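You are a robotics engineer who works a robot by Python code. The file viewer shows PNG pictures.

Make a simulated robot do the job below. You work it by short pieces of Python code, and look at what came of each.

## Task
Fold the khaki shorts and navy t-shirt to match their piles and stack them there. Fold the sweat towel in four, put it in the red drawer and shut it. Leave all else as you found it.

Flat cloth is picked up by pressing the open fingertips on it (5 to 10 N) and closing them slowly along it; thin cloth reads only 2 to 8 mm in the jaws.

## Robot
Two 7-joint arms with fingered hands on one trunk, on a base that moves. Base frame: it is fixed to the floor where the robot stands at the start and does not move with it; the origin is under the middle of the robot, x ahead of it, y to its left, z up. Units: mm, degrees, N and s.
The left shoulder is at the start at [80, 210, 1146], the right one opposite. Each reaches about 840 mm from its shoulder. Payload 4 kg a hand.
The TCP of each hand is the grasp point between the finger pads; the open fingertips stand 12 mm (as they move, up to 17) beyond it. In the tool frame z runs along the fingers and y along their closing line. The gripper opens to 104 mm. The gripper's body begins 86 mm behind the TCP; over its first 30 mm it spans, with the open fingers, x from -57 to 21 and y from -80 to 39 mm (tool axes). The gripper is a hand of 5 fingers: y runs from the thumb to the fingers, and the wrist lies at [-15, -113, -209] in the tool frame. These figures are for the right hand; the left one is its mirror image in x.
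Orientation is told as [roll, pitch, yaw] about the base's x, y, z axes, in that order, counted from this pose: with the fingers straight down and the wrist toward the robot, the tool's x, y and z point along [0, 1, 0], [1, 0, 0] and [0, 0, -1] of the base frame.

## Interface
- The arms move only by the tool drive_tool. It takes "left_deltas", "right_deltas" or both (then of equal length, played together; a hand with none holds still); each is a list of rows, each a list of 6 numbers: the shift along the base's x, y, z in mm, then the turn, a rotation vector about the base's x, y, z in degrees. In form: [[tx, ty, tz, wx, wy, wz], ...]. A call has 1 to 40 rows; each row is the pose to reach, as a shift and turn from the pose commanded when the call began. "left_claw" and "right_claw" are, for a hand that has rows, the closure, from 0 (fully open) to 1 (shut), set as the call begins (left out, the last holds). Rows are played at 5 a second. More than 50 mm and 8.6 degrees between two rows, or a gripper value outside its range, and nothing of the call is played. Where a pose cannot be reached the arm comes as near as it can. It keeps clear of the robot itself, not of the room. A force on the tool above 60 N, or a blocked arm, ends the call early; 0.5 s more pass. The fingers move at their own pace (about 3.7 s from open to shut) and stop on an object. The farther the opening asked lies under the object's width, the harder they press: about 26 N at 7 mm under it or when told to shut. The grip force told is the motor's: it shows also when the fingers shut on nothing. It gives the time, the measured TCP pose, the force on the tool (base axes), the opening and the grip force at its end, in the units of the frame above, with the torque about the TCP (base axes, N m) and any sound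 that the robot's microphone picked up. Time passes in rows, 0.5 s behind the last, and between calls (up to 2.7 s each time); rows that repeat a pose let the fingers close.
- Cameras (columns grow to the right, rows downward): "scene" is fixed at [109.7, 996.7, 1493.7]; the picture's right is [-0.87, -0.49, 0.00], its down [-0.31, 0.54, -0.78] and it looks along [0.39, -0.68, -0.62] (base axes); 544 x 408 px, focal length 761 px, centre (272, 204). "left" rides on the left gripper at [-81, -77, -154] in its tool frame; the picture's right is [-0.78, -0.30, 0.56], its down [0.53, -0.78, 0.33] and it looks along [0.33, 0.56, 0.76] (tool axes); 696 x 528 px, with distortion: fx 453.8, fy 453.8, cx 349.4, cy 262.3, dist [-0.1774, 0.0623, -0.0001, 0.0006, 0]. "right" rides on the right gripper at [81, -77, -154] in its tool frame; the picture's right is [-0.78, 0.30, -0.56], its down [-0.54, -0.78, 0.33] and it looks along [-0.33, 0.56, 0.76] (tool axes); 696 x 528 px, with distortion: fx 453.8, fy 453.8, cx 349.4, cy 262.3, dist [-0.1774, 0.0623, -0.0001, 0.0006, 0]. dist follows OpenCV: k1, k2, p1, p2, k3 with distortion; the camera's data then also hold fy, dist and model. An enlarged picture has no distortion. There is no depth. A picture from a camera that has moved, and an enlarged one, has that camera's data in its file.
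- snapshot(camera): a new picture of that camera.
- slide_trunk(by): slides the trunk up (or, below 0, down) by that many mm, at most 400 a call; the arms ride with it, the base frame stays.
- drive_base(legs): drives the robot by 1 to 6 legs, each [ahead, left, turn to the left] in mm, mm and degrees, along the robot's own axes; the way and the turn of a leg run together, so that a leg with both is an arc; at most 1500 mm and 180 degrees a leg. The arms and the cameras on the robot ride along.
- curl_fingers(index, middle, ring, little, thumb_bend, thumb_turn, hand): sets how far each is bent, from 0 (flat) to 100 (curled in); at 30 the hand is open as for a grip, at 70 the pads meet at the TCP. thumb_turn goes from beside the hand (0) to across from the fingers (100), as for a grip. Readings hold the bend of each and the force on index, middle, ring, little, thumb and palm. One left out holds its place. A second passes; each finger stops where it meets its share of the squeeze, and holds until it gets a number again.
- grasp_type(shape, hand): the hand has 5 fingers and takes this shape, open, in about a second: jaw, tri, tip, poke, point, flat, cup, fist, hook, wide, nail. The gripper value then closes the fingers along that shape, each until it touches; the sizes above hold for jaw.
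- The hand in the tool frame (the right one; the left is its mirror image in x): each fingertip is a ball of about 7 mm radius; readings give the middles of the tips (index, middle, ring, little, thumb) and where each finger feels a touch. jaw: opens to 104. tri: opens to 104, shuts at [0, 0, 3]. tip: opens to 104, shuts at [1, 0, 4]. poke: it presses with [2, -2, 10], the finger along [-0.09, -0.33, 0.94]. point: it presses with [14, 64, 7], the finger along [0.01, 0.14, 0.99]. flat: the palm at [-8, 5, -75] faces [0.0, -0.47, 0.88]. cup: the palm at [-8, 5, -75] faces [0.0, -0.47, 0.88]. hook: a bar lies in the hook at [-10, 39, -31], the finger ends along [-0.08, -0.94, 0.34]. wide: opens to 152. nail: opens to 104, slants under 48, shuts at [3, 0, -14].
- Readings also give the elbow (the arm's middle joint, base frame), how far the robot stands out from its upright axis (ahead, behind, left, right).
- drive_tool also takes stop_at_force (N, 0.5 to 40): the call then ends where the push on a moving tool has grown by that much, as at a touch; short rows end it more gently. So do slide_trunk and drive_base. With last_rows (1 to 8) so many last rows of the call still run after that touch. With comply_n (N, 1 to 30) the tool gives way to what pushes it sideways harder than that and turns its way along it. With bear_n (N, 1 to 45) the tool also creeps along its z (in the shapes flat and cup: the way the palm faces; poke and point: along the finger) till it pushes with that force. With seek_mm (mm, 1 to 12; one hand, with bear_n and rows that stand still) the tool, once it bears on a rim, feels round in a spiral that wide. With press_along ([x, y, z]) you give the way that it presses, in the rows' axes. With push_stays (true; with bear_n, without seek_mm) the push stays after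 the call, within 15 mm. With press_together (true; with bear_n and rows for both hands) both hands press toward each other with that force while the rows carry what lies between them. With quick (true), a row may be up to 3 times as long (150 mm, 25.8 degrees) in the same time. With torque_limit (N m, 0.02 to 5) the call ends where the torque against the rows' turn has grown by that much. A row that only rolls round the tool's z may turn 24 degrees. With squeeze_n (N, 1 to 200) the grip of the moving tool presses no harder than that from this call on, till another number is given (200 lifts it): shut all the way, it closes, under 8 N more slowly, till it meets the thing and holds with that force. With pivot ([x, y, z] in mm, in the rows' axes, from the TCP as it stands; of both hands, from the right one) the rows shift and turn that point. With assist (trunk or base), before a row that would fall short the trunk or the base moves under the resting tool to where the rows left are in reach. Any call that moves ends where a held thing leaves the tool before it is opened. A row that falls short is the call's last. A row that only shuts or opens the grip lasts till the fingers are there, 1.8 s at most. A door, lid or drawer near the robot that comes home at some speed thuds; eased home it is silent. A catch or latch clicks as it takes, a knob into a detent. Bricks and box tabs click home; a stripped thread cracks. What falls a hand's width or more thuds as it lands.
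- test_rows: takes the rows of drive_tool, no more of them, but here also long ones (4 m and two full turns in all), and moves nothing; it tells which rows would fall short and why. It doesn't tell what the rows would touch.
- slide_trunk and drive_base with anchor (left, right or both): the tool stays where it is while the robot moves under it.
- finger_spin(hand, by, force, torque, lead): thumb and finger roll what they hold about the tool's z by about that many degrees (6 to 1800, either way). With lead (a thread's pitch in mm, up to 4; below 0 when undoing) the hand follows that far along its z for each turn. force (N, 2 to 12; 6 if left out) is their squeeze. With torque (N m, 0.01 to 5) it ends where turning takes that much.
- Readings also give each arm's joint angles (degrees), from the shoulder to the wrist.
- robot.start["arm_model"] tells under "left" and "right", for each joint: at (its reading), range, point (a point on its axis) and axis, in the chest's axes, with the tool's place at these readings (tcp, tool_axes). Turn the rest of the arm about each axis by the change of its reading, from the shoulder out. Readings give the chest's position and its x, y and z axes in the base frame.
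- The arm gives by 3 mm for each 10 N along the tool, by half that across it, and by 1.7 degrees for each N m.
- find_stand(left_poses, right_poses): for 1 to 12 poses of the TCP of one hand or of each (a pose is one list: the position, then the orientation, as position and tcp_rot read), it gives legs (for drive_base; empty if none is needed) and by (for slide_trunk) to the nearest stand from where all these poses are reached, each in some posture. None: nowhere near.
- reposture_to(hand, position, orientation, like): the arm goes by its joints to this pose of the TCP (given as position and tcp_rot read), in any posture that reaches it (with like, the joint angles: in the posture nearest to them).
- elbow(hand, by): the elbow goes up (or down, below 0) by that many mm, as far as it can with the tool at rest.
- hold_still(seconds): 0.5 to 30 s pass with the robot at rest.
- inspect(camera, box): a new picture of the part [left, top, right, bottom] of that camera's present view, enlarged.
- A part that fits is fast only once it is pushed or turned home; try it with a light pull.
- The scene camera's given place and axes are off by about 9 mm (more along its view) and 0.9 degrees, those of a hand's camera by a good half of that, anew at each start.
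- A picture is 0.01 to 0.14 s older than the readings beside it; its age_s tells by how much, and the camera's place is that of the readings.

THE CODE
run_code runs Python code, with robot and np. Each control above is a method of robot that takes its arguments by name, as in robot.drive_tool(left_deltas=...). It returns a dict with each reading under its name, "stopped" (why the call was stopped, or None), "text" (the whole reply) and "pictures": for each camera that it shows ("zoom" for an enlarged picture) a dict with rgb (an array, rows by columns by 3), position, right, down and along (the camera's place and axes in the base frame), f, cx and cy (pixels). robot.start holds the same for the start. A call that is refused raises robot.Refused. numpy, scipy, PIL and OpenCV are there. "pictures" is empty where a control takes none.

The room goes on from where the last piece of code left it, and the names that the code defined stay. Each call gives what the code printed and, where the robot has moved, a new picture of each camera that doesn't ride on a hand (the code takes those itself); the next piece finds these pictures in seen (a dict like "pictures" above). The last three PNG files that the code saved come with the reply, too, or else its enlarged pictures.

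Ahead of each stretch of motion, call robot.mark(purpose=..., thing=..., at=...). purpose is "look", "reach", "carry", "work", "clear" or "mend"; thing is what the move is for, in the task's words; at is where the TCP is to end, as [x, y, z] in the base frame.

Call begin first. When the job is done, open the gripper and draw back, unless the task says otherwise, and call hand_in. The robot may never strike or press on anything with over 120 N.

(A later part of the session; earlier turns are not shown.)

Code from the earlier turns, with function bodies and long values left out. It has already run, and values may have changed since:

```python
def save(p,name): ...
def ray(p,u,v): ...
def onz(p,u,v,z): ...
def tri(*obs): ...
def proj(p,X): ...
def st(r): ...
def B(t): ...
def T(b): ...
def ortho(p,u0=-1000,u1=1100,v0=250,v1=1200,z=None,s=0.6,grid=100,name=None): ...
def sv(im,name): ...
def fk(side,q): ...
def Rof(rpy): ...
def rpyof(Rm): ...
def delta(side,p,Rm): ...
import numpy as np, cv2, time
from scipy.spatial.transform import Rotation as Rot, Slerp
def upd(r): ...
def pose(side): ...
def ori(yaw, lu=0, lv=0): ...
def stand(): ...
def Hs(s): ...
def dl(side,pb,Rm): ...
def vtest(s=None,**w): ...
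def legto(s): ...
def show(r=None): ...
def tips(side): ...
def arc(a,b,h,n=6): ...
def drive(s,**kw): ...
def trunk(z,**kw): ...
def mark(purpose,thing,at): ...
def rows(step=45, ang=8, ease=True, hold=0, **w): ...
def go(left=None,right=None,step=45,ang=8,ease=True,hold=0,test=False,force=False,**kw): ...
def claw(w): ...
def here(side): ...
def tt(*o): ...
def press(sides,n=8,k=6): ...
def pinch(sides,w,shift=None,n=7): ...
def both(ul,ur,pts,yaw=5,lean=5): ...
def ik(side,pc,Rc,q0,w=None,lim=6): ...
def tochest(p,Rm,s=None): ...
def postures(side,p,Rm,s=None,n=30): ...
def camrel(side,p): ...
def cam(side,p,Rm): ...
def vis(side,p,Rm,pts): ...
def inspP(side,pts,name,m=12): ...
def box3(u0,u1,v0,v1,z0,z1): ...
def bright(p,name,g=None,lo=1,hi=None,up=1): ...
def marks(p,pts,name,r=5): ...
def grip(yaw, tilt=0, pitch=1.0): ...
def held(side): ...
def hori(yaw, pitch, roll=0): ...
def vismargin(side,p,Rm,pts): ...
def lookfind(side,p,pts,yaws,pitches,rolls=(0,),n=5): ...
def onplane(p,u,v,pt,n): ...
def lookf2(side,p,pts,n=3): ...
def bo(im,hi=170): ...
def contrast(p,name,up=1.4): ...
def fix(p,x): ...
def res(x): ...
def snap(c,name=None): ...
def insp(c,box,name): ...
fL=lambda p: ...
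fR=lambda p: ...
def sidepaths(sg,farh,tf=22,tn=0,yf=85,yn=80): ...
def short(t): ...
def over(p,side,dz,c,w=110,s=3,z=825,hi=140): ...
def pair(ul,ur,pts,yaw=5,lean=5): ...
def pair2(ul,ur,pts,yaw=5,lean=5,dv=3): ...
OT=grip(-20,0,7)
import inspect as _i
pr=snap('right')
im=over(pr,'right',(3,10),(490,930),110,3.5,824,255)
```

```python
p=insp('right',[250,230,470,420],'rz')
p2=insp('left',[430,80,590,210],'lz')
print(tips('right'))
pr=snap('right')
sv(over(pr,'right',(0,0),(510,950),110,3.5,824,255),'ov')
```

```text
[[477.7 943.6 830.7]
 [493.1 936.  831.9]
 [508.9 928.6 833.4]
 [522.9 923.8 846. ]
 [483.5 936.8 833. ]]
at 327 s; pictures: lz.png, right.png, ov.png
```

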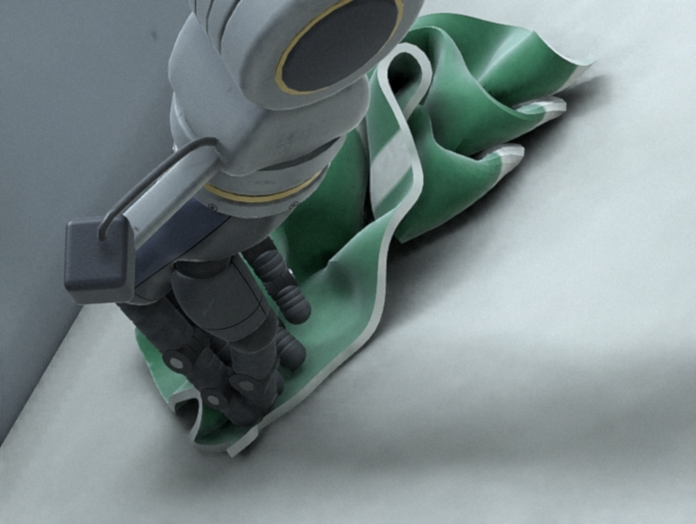

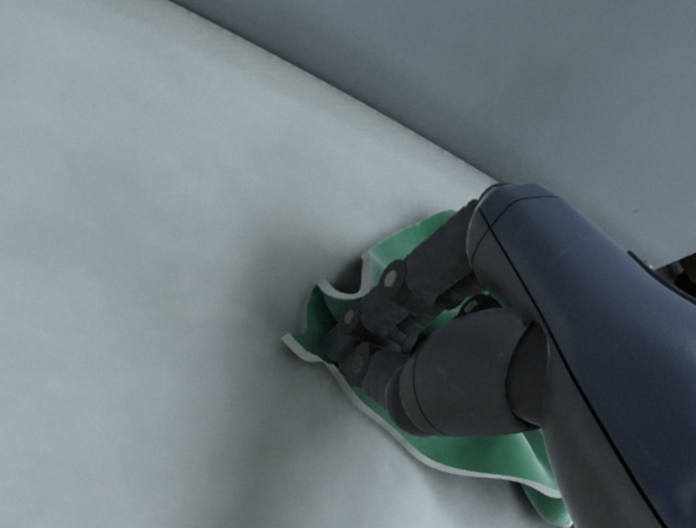

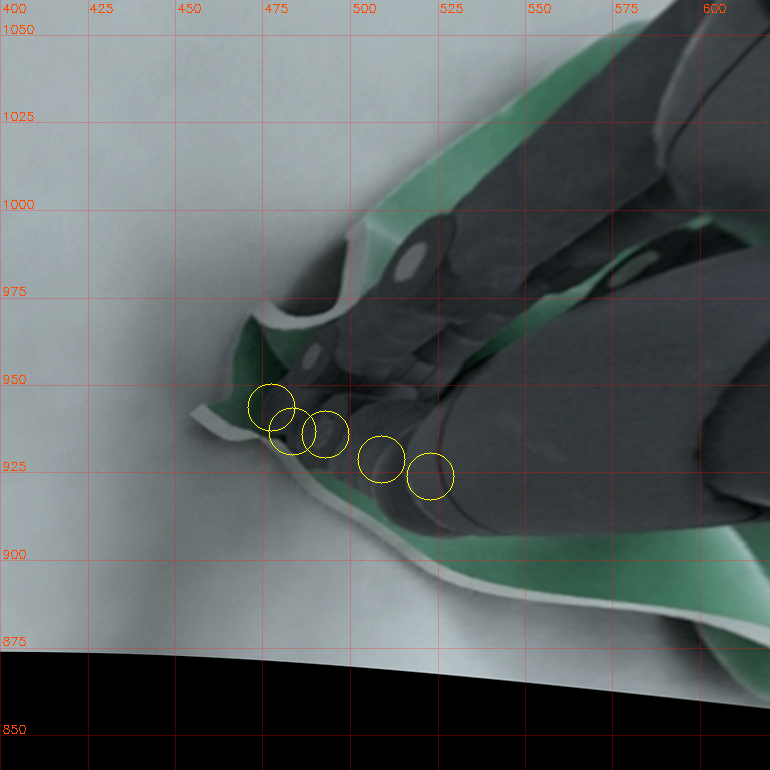

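```python
OT2=grip(-76,0,1.0)
print(short(vtest(right=[([485,940,860],OT),([492,944,872],OT2),([492,944,836],OT2)])))
mark('mend','sweat towel corner',[492,944,872])
r=go(right=[([484,939,858],grip(-28,0,6)),([492,944,872],OT2)],step=15,right_claw=claw(36))
pr=snap('right','r0')
p2=insp('left',[430,80,590,210],'lz')
print(tips('right'))
sv(over(pr,'right',(0,0),(510,950),110,3.5,826,255),'ov')
```

```text
OK
rows 9 wall 7
t 329.4 stopped None stand [ 225.   261.6    0.2 1220.5]
  left p [ -21.5  650.5 1129.8] z [0.33, 0.27, -0.9] y [0.69, 0.58, 0.43] F [-2.6  1.3  0.2] w 59.6 g 0.0 ff [0.0, 0.1, 0.0, 0.0, 0.0, 0.0] elbow [-221.1  351.2 1039. ]
  right p [491.5 943.7 869.3] z [0.01, 0.01, -1.0] y [0.97, 0.24, 0.01] F [-0.8 -0.7 -0.9] w 35.6 g 0.1 ff [0.0, 0.0, 0.0, 0.0, 0.0, 0.0] elbow [ 488.9  617.  1110. ]
  > right joints allow a turn about the tool's z of: [10.0, -140.0]
[[514.8 955.9 865.8]
 [519.6 938.9 865.1]
 [523.4 922.2 869.4]
 [528.4 908.7 881.7]
 [465.8 937.3 866.3]]
at 329 s; pictures: scene, r0.png, lz.png, ov.png
```

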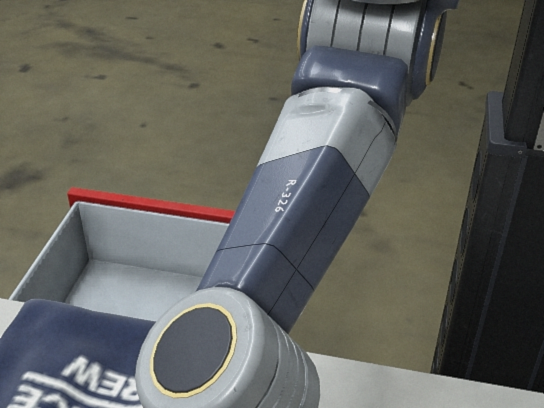

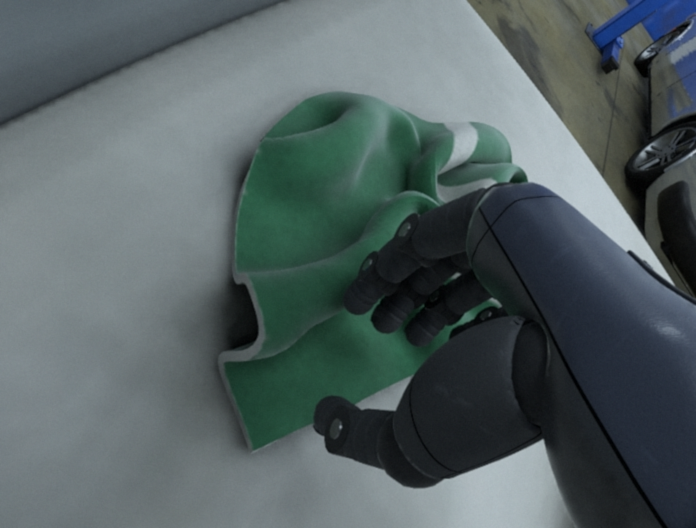

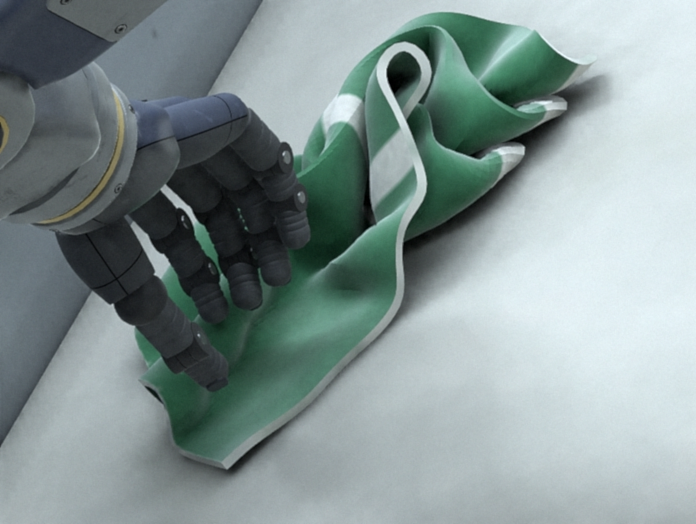

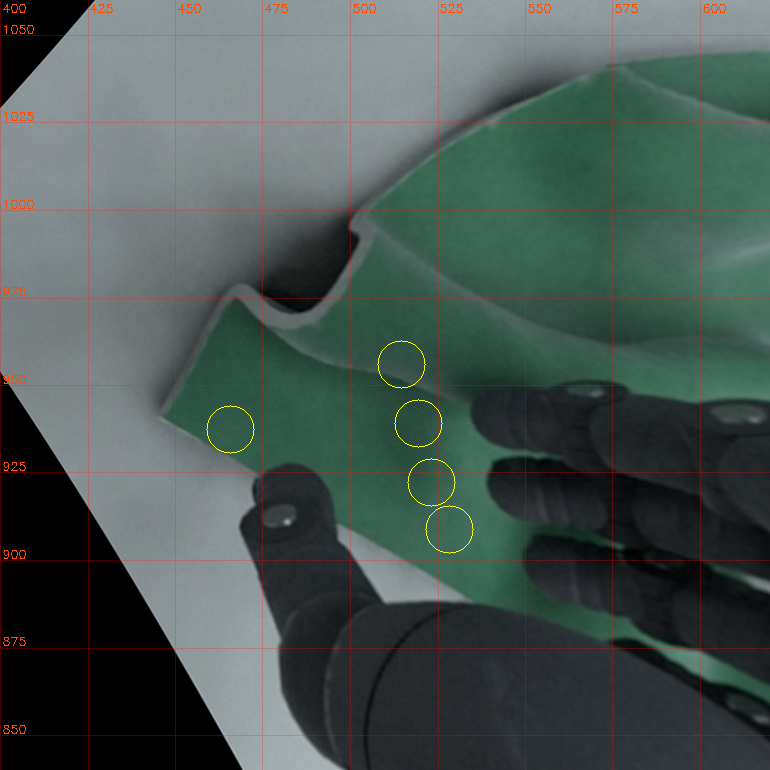

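```python
mark('reach','sweat towel corner',[489,949,837])
r=go(right=[([489,949,841],OT2)],step=20)
press(['right'],8,6)
print(tips('right'))
pinch(['right'],40,n=8)
held('right')
p=snap('right','r0')
p2=insp('left',[430,80,590,210],'lz')
```

```text
rows 2 wall 5
t 330.9 stopped None stand [ 225.   261.6    0.2 1220.5]
  left p [ -21.5  650.6 1129.7] z [0.33, 0.27, -0.9] y [0.69, 0.58, 0.43] F [-2.2  0.8  0.8] w 59.6 g 0.0 ff [0.1, 0.1, 0.0, 0.0, 0.0, 0.0] elbow [-221.1  351.2 1039. ]
  right p [490.  948.4 841. ] z [0.02, 0.0, -1.0] y [0.97, 0.25, 0.02] F [ 0.6 -1.1  0.3] w 35.9 g 0.1 ff [0.1, 0.0, 0.0, 0.0, 0.0, 0.0] elbow [ 464.5  619.4 1108. ]
  > right joints allow a turn about the tool's z of: [0.0, -130.0]
t 332.5 stopped None stand [ 225.   261.6    0.2 1220.6]
  left p [ -21.9  650.  1129.7] z [0.33, 0.27, -0.9] y [0.69, 0.58, 0.43] F [-2.1  1.5  0.8] w 59.6 g 0.1 ff [0.0, 0.1, 0.0, 0.1, 0.1, 0.0] elbow [-221.1  351.2 1039. ]
  right p [489.8 949.4 835.3] z [0.02, 0.01, -1.0] y [0.97, 0.25, 0.03] F [ 1.2 -3.1  7.4] w 36.6 g 0.0 ff [0.0, 0.0, 0.0, 0.0, 0.0, 0.0] elbow [ 455.6  621.2 1109. ]
  > right joints allow a turn about the tool's z of: [0.0, -130.0]
[[513.1 961.6 832.1]
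 [517.9 944.6 831.5]
 [521.7 927.9 835.8]
 [526.6 914.4 848.1]
 [464.2 942.9 832. ]]
wall 15
t 336.5 stopped None stand [ 225.   261.6    0.2 1220.5]
  left p [ -22.1  650.3 1130.1] z [0.33, 0.27, -0.9] y [0.69, 0.58, 0.43] F [-2.   1.6 -0.2] w 59.6 g 0.0 ff [0.0, 0.0, 0.1, 0.1, 0.1, 0.0] elbow [-222.1  351.5 1039. ]
  right p [489.5 949.9 835.7] z [0.02, 0.01, -1.0] y [0.97, 0.25, 0.02] F [ 0.8 -1.2  8. ] w 0.0 g 26.7 ff [0.1, 0.1, 0.1, 0.0, 0.0, 0.1] elbow [ 456.6  620.9 1109. ]
  > right joints allow a turn about the tool's z of: [0.0, -130.0]
right tip gap index/middle to thumb [14.2 12.5]
at 337 s; pictures: scene, r0.png, lz.png
```

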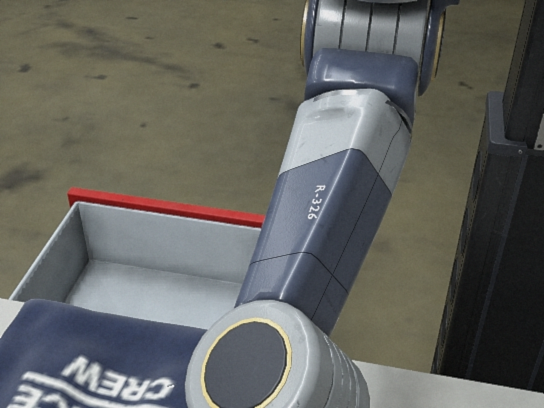

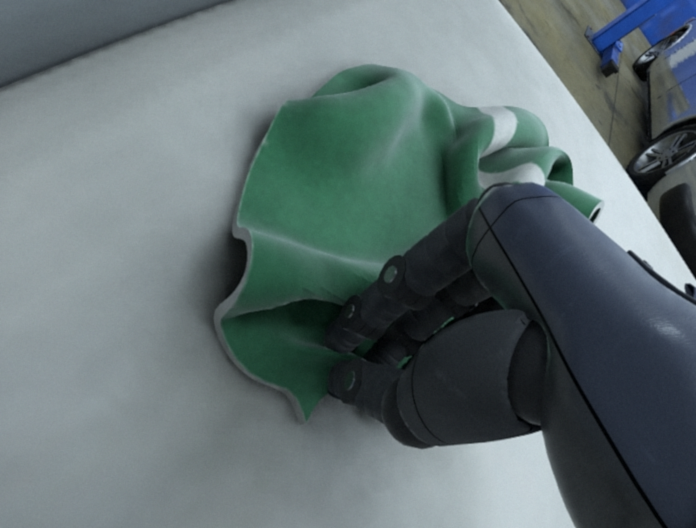

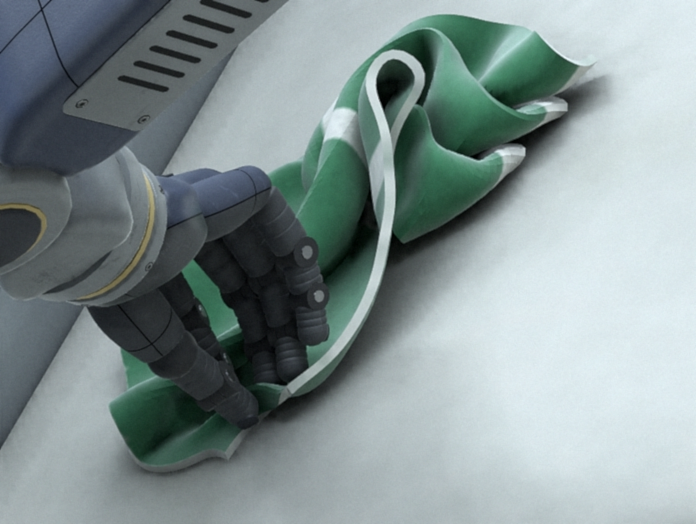

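```python
RW=[([485,945,930],grip(-60,0,5)),([440,920,1130],hori(-20,25)),([330,860,1350],hori(15,48)),([240,780,1520],hori(35,62))]
print(short(vtest(right=RW)))
pts=[[240,780,1520],[240,780,830],[120,700,1000],[360,860,1000],[360,700,1000],[120,860,1000]]
for P in ([-250,700,1250],[-300,650,1250],[-200,600,1250],[-150,560,1200],[-250,600,1200],[-200,650,1150]):
    o=lookfind('left',P,pts,range(-100,-19,10),range(20,81,5),rolls=(-30,-15,0,15,30),n=3)
    print(P,[(round(a),b,c,d) for a,b,c,d in o], short(vtest(left=[(P,hori(*o[0][1:]))])))
```

```text
OK
[-250, 700, 1250] [(75, -70, 50, 15), (73, -60, 45, 30), (72, -80, 55, 0)] lrow 1 (row 1: joint 5, 6 at its end (1 is at t
[-300, 650, 1250] [(90, -60, 45, 30), (88, -70, 50, 15), (82, -70, 55, 15)] lrow 1 (row 1: joint 5, 6 at its end (1 is at t
[-200, 600, 1250] [(88, -50, 45, 30), (82, -60, 50, 15), (68, -50, 40, 30)] OK
[-150, 560, 1200] [(69, -40, 50, 30), (64, -50, 55, 15), (59, -50, 50, 30)] OK
[-250, 600, 1200] [(82, -50, 50, 30), (81, -60, 55, 15), (62, -50, 45, 30)] OK
[-200, 650, 1150] [(73, -60, 55, 30), (64, -70, 65, 15), (56, -60, 50, 30)] OK
at 337 s; pictures: scene
```

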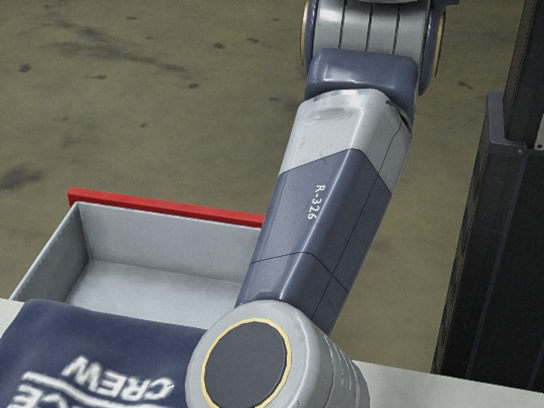

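```python
mark('carry','sweat towel',[300,850,1400])
LW=[([-40,648,1135],hori(-50,27,2)),([-90,635,1155],hori(-52,35,10)),([-160,615,1185],hori(-55,45,20))]
r=go(right=RW[:2]+[([310,860,1390],hori(20,52))],left=LW,step=36)
held('right')
p=snap('left','l0');p=snap('right','r0')
```

```text
rows 18 wall 16
t 341.2 stopped None stand [ 225.   261.6    0.2 1220. ]
  left p [-158.7  615.  1185. ] z [0.57, 0.41, -0.71] y [0.74, 0.1, 0.66] F [-3.1  0.5  0.3] w 59.6 g 0.0 ff [0.0, 0.0, 0.0, 0.0, 0.0, 0.0] elbow [-233.3  359.2 1056. ]
  right p [ 310.   858.4 1385.7] z [-0.26, 0.74, -0.62] y [-0.2, 0.58, 0.78] F [ 0.4 -1.4 -1.7] w 0.0 g 26.0 ff [0.1, 0.0, 0.0, 0.0, 0.0, 0.0] elbow [ 625.9  576.2 1235. ]
  > left joints allow a turn about the tool's z of: [50.0, -210.0]
  > right joints allow a turn about the tool's z of: [80.0, -80.0]
right tip gap index/middle to thumb [8.2 6.4]
at 342 s; pictures: scene, l0.png, r0.png
```

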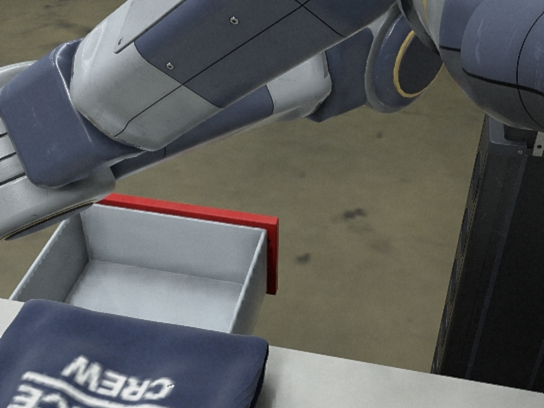

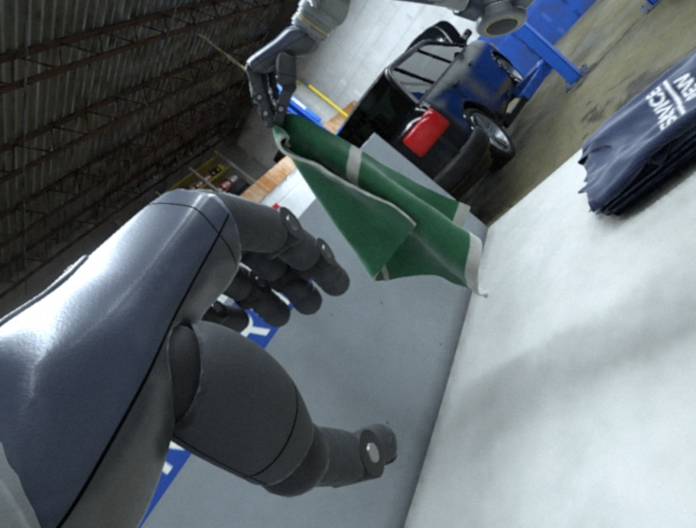

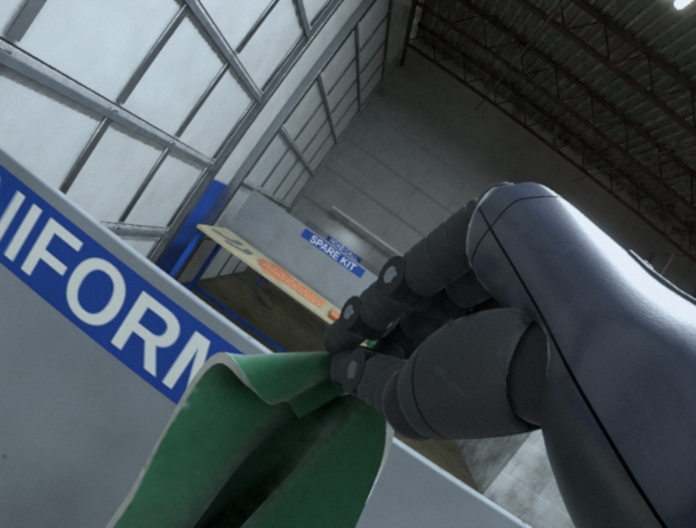

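```python
pL1=insp('left',[230,70,530,330],'lz')
def upright(p,target,f=900,w=600,h=900):
    # re-render a (distortion-free or not) picture as a level view toward target (table frame)
    c=np.array(p['position']);a=B(target)-c;a/=np.linalg.norm(a)
    r=np.cross(a,[0,0,1]);r/=np.linalg.norm(r);d=np.cross(a,r)
    uu,vv=np.meshgrid(np.arange(w),np.arange(h))
    X=c+500*(a[None,None]+((uu-w/2)/f)[...,None]*r+((vv-h/2)/f)[...,None]*d)
    px=proj(p,X.reshape(-1,3)).reshape(h,w,2).astype(np.float32)
    im=cv2.remap(np.ascontiguousarray(p['rgb']),px[...,0],px[...,1],cv2.INTER_CUBIC)
    return dict(rgb=im,position=c,right=r,down=d,along=a,f=f,cx=w/2,cy=h/2)
U1=upright(pL1,[310,860,1100],f=1000)
sv(bo(U1['rgb'],200),'u1')
pz=insp('right',[230,280,450,460],'rz')
print(pL1.keys())
```

```text
dict_keys(['position', 'right', 'down', 'along', 'f', 'cx', 'cy', 'age_s', 'rgb'])
at 346 s; pictures: lz.png, u1.png, rz.png
```

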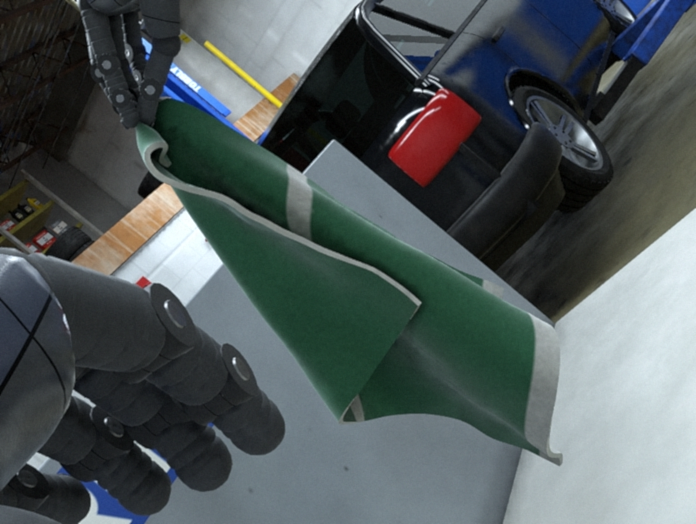

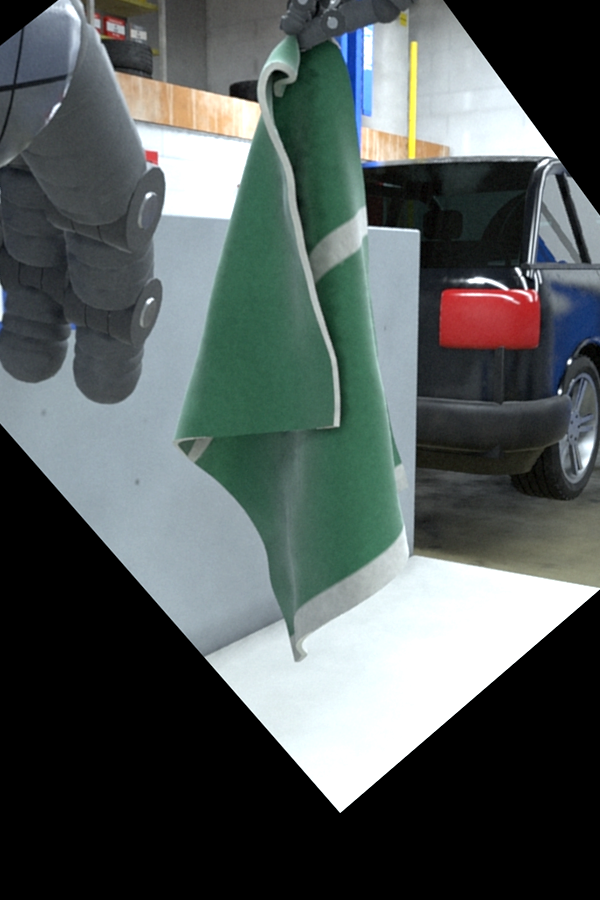

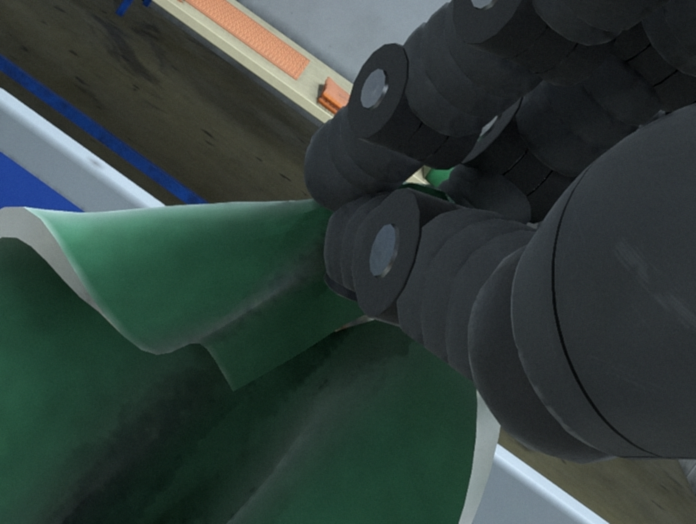

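```python
def ray(p,u,v):
    X=onplane(p,u,v,B([300,860,1100]),np.array(p['along']))
    return X
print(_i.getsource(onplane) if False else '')
c=T(np.array(U1['position']));print('cam',c.round())
def rayT(p,u,v):
    d=np.array(p['along'])+np.array(p['right'])*(u-p['cx'])/p['f']+np.array(p['down'])*(v-p['cy'])/p['f']
    return T(np.array(p['position'])),T(d/np.linalg.norm(d))
for nm,(u,v) in dict(grip=(300,42),A=(338,428),fold=(178,440),low=(300,660),Bc=(403,490),mid=(410,555)).items():
    o,d=rayT(U1,u,v)
    print(nm,[ (o+d*(uu-o[0])/d[0]).round().tolist() for uu in (220,260,300,340,380)])
print(here('right')[0], tips('right'))
```

```text
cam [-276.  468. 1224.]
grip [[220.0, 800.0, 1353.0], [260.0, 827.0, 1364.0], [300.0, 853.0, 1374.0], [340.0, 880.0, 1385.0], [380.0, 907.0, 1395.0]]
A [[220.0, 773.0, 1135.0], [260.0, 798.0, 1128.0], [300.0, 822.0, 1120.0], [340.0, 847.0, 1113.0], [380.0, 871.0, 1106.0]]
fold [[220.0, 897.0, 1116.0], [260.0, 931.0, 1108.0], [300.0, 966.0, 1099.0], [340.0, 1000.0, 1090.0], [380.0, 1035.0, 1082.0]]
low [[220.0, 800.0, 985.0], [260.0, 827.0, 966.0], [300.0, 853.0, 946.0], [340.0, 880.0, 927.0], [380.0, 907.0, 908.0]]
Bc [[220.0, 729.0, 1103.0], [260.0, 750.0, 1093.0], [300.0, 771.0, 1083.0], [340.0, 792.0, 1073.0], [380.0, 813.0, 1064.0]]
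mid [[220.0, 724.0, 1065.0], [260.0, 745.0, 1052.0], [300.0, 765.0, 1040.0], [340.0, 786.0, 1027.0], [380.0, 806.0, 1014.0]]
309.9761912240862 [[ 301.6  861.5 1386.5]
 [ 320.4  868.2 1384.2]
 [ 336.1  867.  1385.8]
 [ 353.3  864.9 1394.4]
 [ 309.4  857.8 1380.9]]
at 346 s; pictures: none, as the robot has not moved
```

```python
for yaw in (50,60,70,80,90,100):
    for tl in (-45,-60,-75):
        Rg=grip(yaw,tl,0)
        zt=T(Rg[:,2]) if False else None
        a=np.radians(yaw);dirh=np.array([np.cos(a),np.sin(a),0])
        zz=dirh*np.sin(np.radians(-tl))+np.array([0,0,-np.cos(np.radians(tl))])
        G=np.array([262,820,1148.])
        t=vtest(left=[([-30,620,1200],grip(yaw*0.3,tl*0.7,15)),(G-zz*130,Rg),(G,Rg)])
        print(yaw,tl,short(t))
```

```text
50 -45 OK
50 -60 OK
50 -75 lrow 2, 3 (row 2: the arm would meet the robot'
60 -45 lrow 2 (row 2: the arm would meet the robot's b
60 -60 lrow 2, 3 (row 2: the arm would meet the robot'
60 -75 lrow 2, 3 (row 2: the arm would meet the robot'
70 -45 lrow 2, 3 (row 2: the arm would meet the robot'
70 -60 lrow 2, 3 (row 2: the arm would meet the robot'
70 -75 lrow 2, 3 (row 2: the arm would meet the robot'
80 -45 lrow 2, 3 (row 2: the arm would meet the robot'
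80 -60 lrow 2, 3 (row 2: the arm would meet the robot'
80 -75 lrow 2, 3 (row 2: the arm would meet the robot'
90 -45 lrow 2, 3 (row 2: the arm would meet the robot'
90 -60 lrow 2, 3 (row 2: the arm would meet the robot'
90 -75 lrow 2, 3 (row 2: the arm would meet the robot'
100 -45 lrow 2, 3 (row 2: the arm would meet the robot'
100 -60 lrow 2, 3 (row 2: the arm would meet the robot'
100 -75 lrow 1, 2, 3 (row 1: the arm would meet the rob
at 350 s; pictures: scene
```

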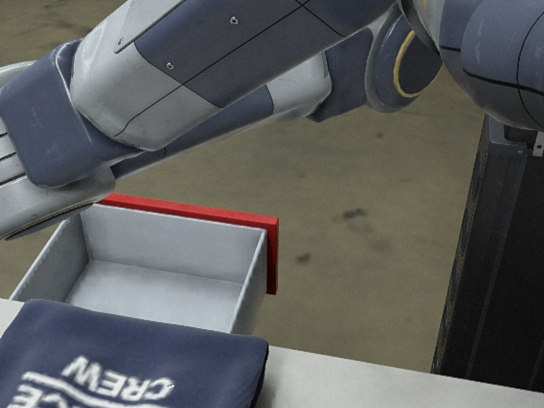

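```python
for ry in (-15,-30,-45):
  for P in ([240,850,1370],[300,830,1370],[200,830,1350]):
    dyaw=ry-20
    a=np.radians(dyaw);Rz=np.array([[np.cos(a),-np.sin(a),0],[np.sin(a),np.cos(a),0],[0,0,1]])
    G=np.array(P)+Rz@np.array([-48,-40,-238.])
    yaw=90+dyaw;tl=-55
    a=np.radians(yaw);zz=np.array([np.cos(a),np.sin(a),0])*np.sin(np.radians(-tl))+np.array([0,0,-np.cos(np.radians(tl))])
    Rg=grip(yaw,tl,0);Rr=hori(ry,50)
    t=vtest(left=[(G-zz*170,Rg),(G,Rg)],right=[(P,Rr),(P,Rr)])
    print(ry,P,G.round(),short(t))
```

```text
-15 [240, 850, 1370] [ 178.  845. 1132.] OK
-15 [300, 830, 1370] [ 238.  825. 1132.] lrow 1, 2 (row 1: the arm would meet the robot'
-15 [200, 830, 1350] [ 138.  825. 1112.] OK
-30 [240, 850, 1370] [ 179.  861. 1132.] OK
-30 [300, 830, 1370] [ 239.  841. 1132.] OK
-30 [200, 830, 1350] [ 139.  841. 1112.] OK
-45 [240, 850, 1370] [ 183.  877. 1132.] OK
-45 [300, 830, 1370] [ 243.  857. 1132.] OK
-45 [200, 830, 1350] [ 143.  857. 1112.] OK
at 350 s; pictures: scene
```

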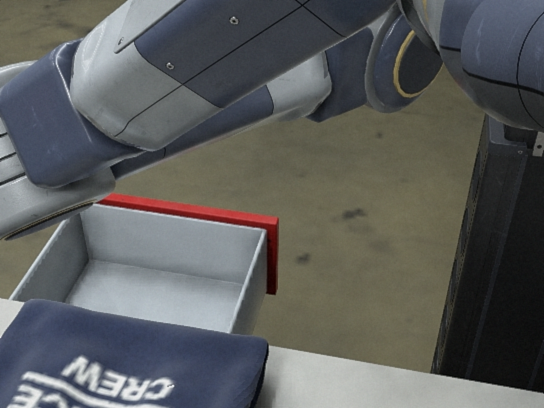

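```python
PR=[270,840,1400];RR=hori(-26,52)
RG=grip(44,-66,0)
LW=[([-60,650,1180],grip(0,-55,12)),([62,728,1205],RG)]
RW=[([290,850,1393],hori(-3,52)),(PR,RR)]
t=vtest(left=LW+[([208,850,1160],RG)],right=RW+[(PR,RR)]);print(short(t))
if short(t)=='OK':
    mark('reach','sweat towel second corner',[62,728,1205])
    go(left=LW,right=RW,step=30,ang=6,left_claw=claw(44))
    held('right')
    p=snap('left','l0')
```

```text
OK
rows 22 wall 13
t 354.9 stopped None stand [ 225.   261.6    0.2 1219. ]
  left p [  61.1  728.4 1205.7] z [0.65, 0.64, -0.41] y [-0.7, 0.71, 0.0] F [-2.4 -0.8  0.5] w 44.2 g 0.2 ff [0.0, 0.0, 0.0, 0.0, 0.0, 0.0] elbow [-229.6  454.5 1092. ]
  right p [ 269.9  840.  1400.2] z [0.35, 0.71, -0.62] y [0.27, 0.55, 0.79] F [ 2.4 -0.1  0.3] w 0.0 g 25.6 ff [0.0, 0.0, 0.1, 0.0, 0.0, 0.0] elbow [ 460.   621.9 1327. ]
  > left joints allow a turn about the tool's z of: [170.0, -60.0]
  > right joints allow a turn about the tool's z of: [10.0, -10.0]
right tip gap index/middle to thumb [8.6 6.8]
at 355 s; pictures: scene, l0.png
```

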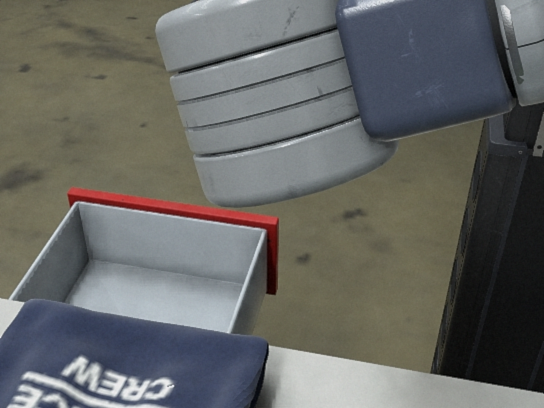

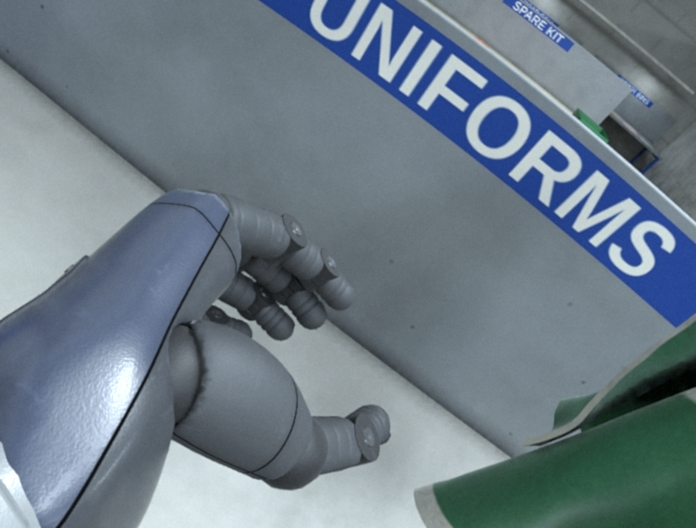

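```python
pL2=insp('left',[400,300,696,528],'lz')
pr=snap('right','r0')
show()
```

```text
t 354.9 stopped None stand [ 225.   261.6    0.2 1219. ]
  left p [  61.1  728.4 1205.7] z [0.65, 0.64, -0.41] y [-0.7, 0.71, 0.0] F [-2.4 -0.8  0.5] w 44.2 g 0.2 ff [0.0, 0.0, 0.0, 0.0, 0.0, 0.0] elbow [-229.6  454.5 1092. ]
  right p [ 269.9  840.  1400.2] z [0.35, 0.71, -0.62] y [0.27, 0.55, 0.79] F [ 2.4 -0.1  0.3] w 0.0 g 25.6 ff [0.0, 0.0, 0.1, 0.0, 0.0, 0.0] elbow [ 460.   621.9 1327. ]
at 358 s; pictures: lz.png, r0.png
```

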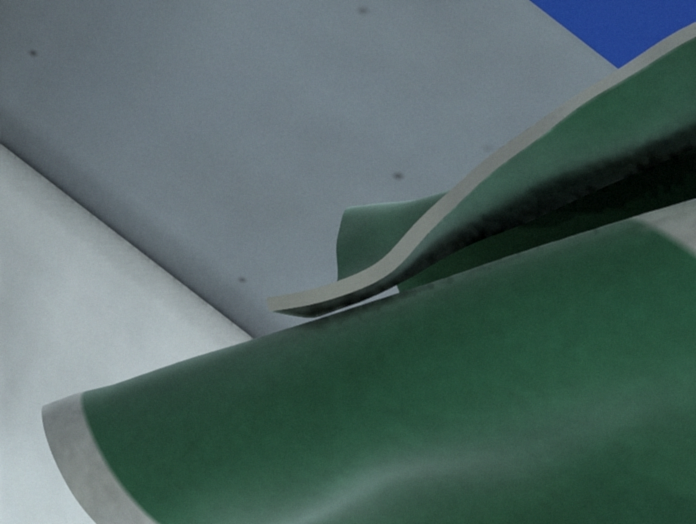

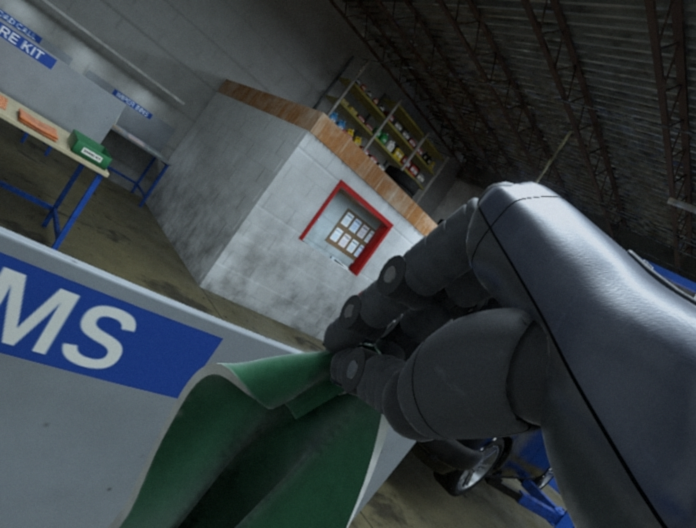

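```python
def moved(p,p0,p1,dyaw):
    Rz=Rot.from_euler('z',dyaw,degrees=True).as_matrix()
    q=dict(p);q['position']=B(p1)+Rz@(np.array(p['position'])-B(p0))
    for k in ('right','down','along'): q[k]=Rz@np.array(p[k])
    return q
y0=np.degrees(np.arctan2(0.26,0.74));y1=np.degrees(np.arctan2(-0.35,0.71));print(y0,y1)
q1=moved(pL1,[310,858.4,1385.7],[269.9,840,1400.2],-45.6)
print('A',tt((q1,419,303),(pL2,268,302)))
print('fold',tt((q1,341,421),(pL2,345,209)))
print('mid',tt((q1,556,325),(pL2,42,408)))
print('stripe top',tt((q1,298,168),(pL2,665,210)))
U2=upright(pL2,[220,850,1150],f=900,w=700,h=700);sv(bo(U2['rgb'],200),'u2')
o,d=rayT(pL2,268,302);print(o,d)
```

```text
19.35899417569472 -26.241349652157766
Traceback (most recent call last):
  File "code47", line 4, in onplane
    o,d=ray(p,u,v);n=B(n);return T(o+d*((B(pt)-o)@n)/(d@n))
        ~~~^^^^^^^
  File "code113", line 2, in ray
    X=onplane(p,u,v,B([300,860,1100]),np.array(p['along']))
  File "code47", line 4, in onplane
    o,d=ray(p,u,v);n=B(n);return T(o+d*((B(pt)-o)@n)/(d@n))
        ~~~^^^^^^^
  File "code113", line 2, in ray
    X=onplane(p,u,v,B([300,860,1100]),np.array(p['along']))
                    ~^^^^^^^^^^^^^^^^
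RecursionError: maximum recursion depth exceeded
at 358 s; pictures: none, as the robot has not moved
```

```python
def ray(p,u,v):
    if p.get('dist') is not None and np.any(p.get('dist')):
        K=np.array([[p['f'],0,p['cx']],[0,p.get('fy',p['f']),p['cy']],[0,0,1.]])
        x,y=cv2.undistortPointsIter(np.array([[[u,v]]],float),K,np.array(p['dist'],float),None,None,(3,50,1e-9))[0,0]
    else:
        x,y=(u-p['cx'])/p['f'],(v-p['cy'])/p['f']
    d=np.array(p['along'])+x*np.array(p['right'])+y*np.array(p['down'])
    return np.array(p['position'],float),d/np.linalg.norm(d)
o,d=ray(pr,600,450);print('check',proj(pr,np.array([o+300*d])))
print('A',tt((q1,419,303),(pL2,268,302)))
print('fold',tt((q1,341,421),(pL2,345,209)))
print('mid',tt((q1,556,325),(pL2,42,408)))
print('stripe top',tt((q1,298,168),(pL2,665,210)))
U2=upright(pL2,[220,850,1150],f=900,w=700,h=700);sv(bo(U2['rgb'],200),'u2')
o,d=rayT(pL2,268,302);print(o,d)
```

```text
check [[600. 450.]]
A (array([ 219.9,  825.5, 1137.6]), [2.7, 2.7])
fold (array([ 277. ,  927.2, 1118.5]), [4.0, 4.0])
mid (array([ 186.1,  786.1, 1057.9]), [3.0, 3.0])
stripe top (array([ 225.5,  802. , 1266.8]), [7.7, 7.7])
[  37.9  598.5 1344.5] [ 0.5  0.6 -0.6]
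at 358 s; pictures: u2.png
```

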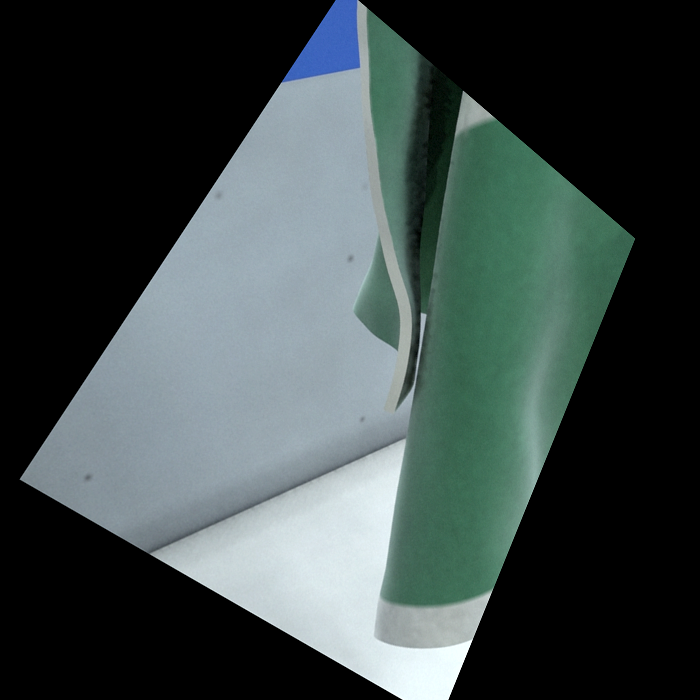

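```python
def curve3(pa,A,pb,Bl):
    Bl=np.array(Bl,float);out=[]
    dense=np.concatenate([np.linspace(Bl[i],Bl[i+1],25) for i in range(len(Bl)-1)])
    for a in A:
        best=min((tt((pa,*a),(pb,*b)) for b in dense),key=lambda r:r[1][0])
        out.append(best)
    return out
E2=[(268,302),(300,298),(340,288),(375,272),(400,248),(430,215),(470,178),(520,140),(570,103),(620,75),(690,32)]
E1=[(419,303),(400,288),(375,270),(340,258),(300,240),(260,222),(220,198),(190,190),(160,178),(148,160)]
print('cam1',T(q1['position']))
for a,r in zip(E2,curve3(pL2,E2,q1,E1)): print('edge',a,r)
S2=[(42,405),(150,372),(260,338),(400,294),(520,258),(620,226),(690,200)]
S1=[(556,325),(530,315),(480,285),(420,250),(360,212),(300,172),(250,140),(200,112)]
for a,r in zip(S2,curve3(pL2,S2,q1,S1)): print('lobe',a,r)
print(tips('left'))
```

```text
cam1 [-419.3  985.9 1238. ]
edge (268, 302) (array([ 219.9,  825.5, 1137.6]), [2.7, 2.7])
edge (300, 298) (array([ 224.9,  826. , 1143.9]), [0.2, 0.2])
edge (340, 288) (array([ 227.9,  825.6, 1158.4]), [0.1, 0.1])
edge (375, 272) (array([ 228.7,  826.2, 1172. ]), [0.1, 0.1])
edge (400, 248) (array([ 226.7,  828.4, 1184.2]), [0.1, 0.1])
edge (430, 215) (array([ 225.3,  833.7, 1197.4]), [0.2, 0.2])
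edge (470, 178) (array([ 224.6,  839.1, 1212.9]), [0.0, 0.0])
edge (520, 140) (array([ 224.9,  843.8, 1230.4]), [0.2, 0.2])
edge (570, 103) (array([ 225.2,  848.3, 1247.2]), [0.1, 0.1])
edge (620, 75) (array([ 227.4,  851.7, 1261.5]), [0.3, 0.3])
edge (690, 32) (array([ 228.9,  855.5, 1281. ]), [0.2, 0.2])
lobe (42, 405) (array([ 185.1,  786.6, 1063.4]), [0.1, 0.1])
lobe (150, 372) (array([ 197.1,  792.2, 1107. ]), [0.1, 0.1])
lobe (260, 338) (array([ 206.8,  796.1, 1146.7]), [0.4, 0.4])
lobe (400, 294) (array([ 216.4,  799.7, 1191.2]), [0.1, 0.1])
lobe (520, 258) (array([ 223.3,  801.7, 1223.8]), [0.3, 0.3])
lobe (620, 226) (array([ 227.9,  803.1, 1246.9]), [0.5, 0.5])
lobe (690, 200) (array([ 229.7,  804.1, 1264. ]), [0.5, 0.5])
[[  45.4  753.3 1209.8]
 [  39.8  748.4 1194. ]
 [  31.8  741.6 1181.7]
 [  17.9  730.9 1171.2]
 [  83.6  709.1 1204.2]]
at 358 s; pictures: none, as the robot has not moved
```

```python
RGa=grip(37,-86,0);RGb=grip(37,-74,0)
for nm,Rm,P in (('a',RGa,[232,866,1230]),('b',RGb,[236,857,1156])):
    c=cam('left',P,Rm);print(nm,'left cam',T(c['position']).round())
print('right cam',T(np.array(pr['position'])).round(), 'right tips',tips('right')[4])
W=[([140,775,1225],grip(39,-80,0)),([190,815,1232],RGa),([232,866,1230],RGa),([234,858,1190],grip(37,-80,0)),([236,856,1156],RGb)]
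print(vtest(left=W))
print(vtest(left=W,right=[(PR,RR)]*5))
```

```text
a left cam [ 159.  715. 1324.]
b left cam [ 182.  720. 1279.]
right cam [ 122.  728. 1435.] right tips [ 269.1  840.  1395.4]
every row is in reach
every row is in reach
at 358 s; pictures: scene
```

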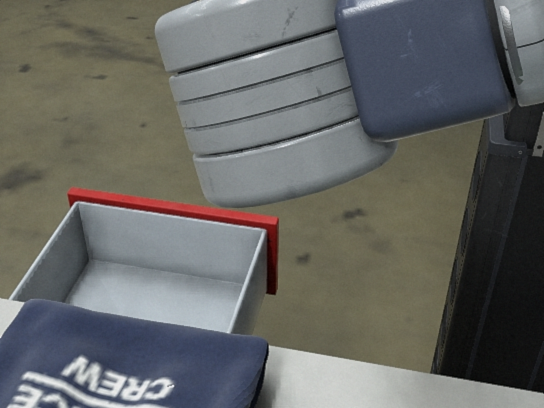

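```python
mark('reach','sweat towel second corner',[236,856,1156])
go(left=[W[0],([196,822,1232],RGa)],step=30,left_claw=claw(38))
p=snap('left','l0')
pL3=insp('left',[290,200,640,500],'lz')
print(tips('left'))
im=pL3['rgb'].copy()
E3=np.array([[219.9,825.5,1137.6],[224.9,826,1143.9],[227.9,825.6,1158.4],[228.7,826.2,1172],[226.7,828.4,1184.2],[225.3,833.7,1197.4],[224.6,839.1,1212.9],[224.9,843.8,1230.4],[225.2,848.3,1247.2],[227.4,851.7,1261.5]])
for u,v in proj(pL3,np.array([B(x) for x in E3])): cv2.circle(im,(int(u),int(v)),4,(255,0,0),-1)
sv(im,'lz')
```

```text
rows 7 wall 5
t 360.0 stopped None stand [ 225.   261.6    0.2 1219.6]
  left p [ 197.2  822.3 1231.6] z [0.8, 0.59, -0.07] y [-0.6, 0.8, -0.0] F [-3.8  0.7 -1.9] w 39.3 g 0.0 ff [0.0, 0.0, 0.0, 0.1, 0.0, 0.1] elbow [-137.2  538.7 1056. ]
  right p [ 270.  840. 1400.] z [0.35, 0.71, -0.62] y [0.27, 0.55, 0.79] F [1.9 0.  0.4] w 0.0 g 25.6 ff [0.0, 0.0, 0.0, 0.1, 0.0, 0.1] elbow [ 460.   621.9 1328. ]
  > left joints allow a turn about the tool's z of: [350.0, -100.0]
[[ 185.4  845.  1238. ]
 [ 184.5  844.6 1220.4]
 [ 179.2  842.8 1204.8]
 [ 167.7  836.9 1190.8]
 [ 216.4  802.2 1231.8]]
at 360 s; pictures: scene, l0.png, lz.png
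```

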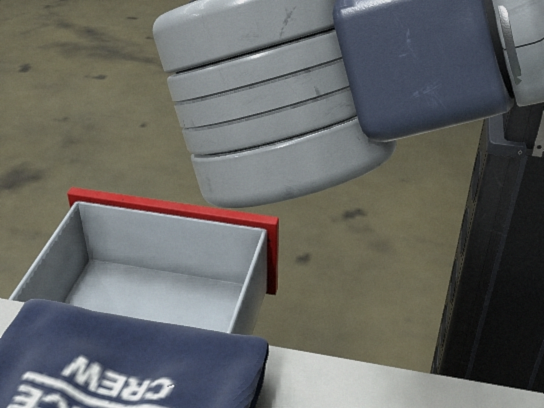

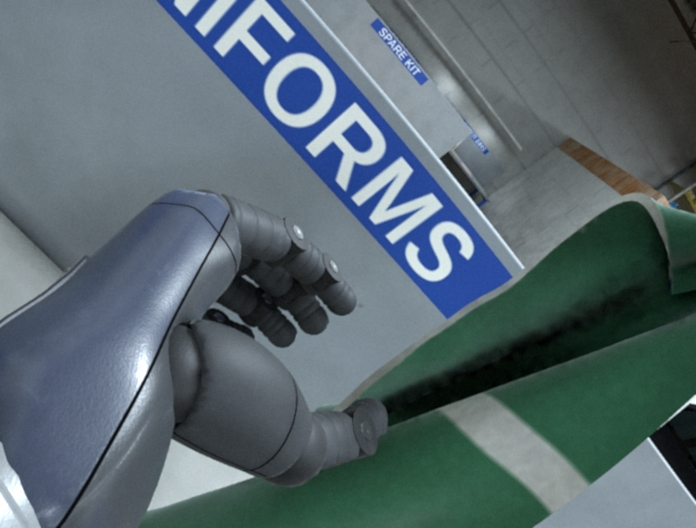

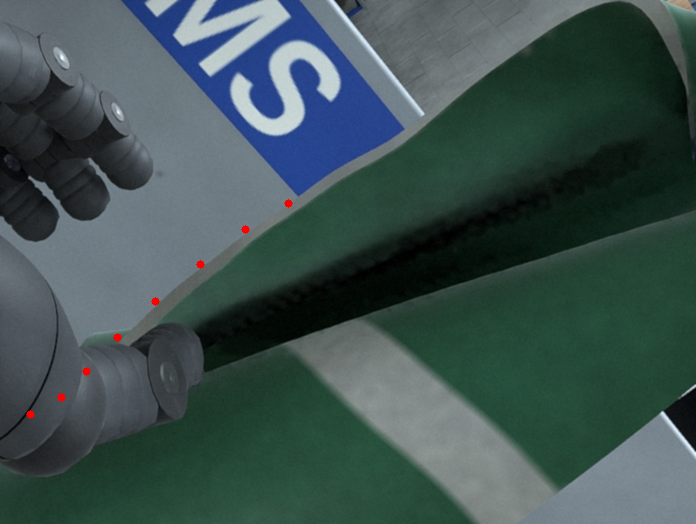

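```python
go(left=[([230,866,1230],RGa),([234,861,1195],grip(37,-80,0)),([236,857,1157],RGb)],step=16)
p=snap('left','l0')
pL4=insp('left',[250,220,560,480],'lz')
print(tips('left'))
```

```text
rows 10 wall 6
t 362.9 stopped None stand [ 225.   261.6    0.2 1219.3]
  left p [ 236.1  856.6 1157. ] z [0.77, 0.58, -0.27] y [-0.6, 0.8, 0.0] F [-3.8  0.8  1.1] w 39.3 g 0.0 ff [0.0, 0.0, 0.1, 0.0, 0.0, 0.0] elbow [-112.9  559.4 1061. ]
  right p [ 270.5  840.3 1399.9] z [0.35, 0.71, -0.62] y [0.27, 0.55, 0.79] F [1.9 0.  0.4] w 0.0 g 25.8 ff [0.0, 0.0, 0.0, 0.0, 0.0, 0.0] elbow [ 460.   621.9 1327. ]
  > left joints allow a turn about the tool's z of: [350.0, -110.0]
[[ 225.1  880.  1162.5]
 [ 221.3  877.5 1145.5]
 [ 213.6  873.8 1131.2]
 [ 200.   866.3 1120.1]
 [ 255.3  836.7 1156.4]]
at 364 s; pictures: scene, l0.png, lz.png
```

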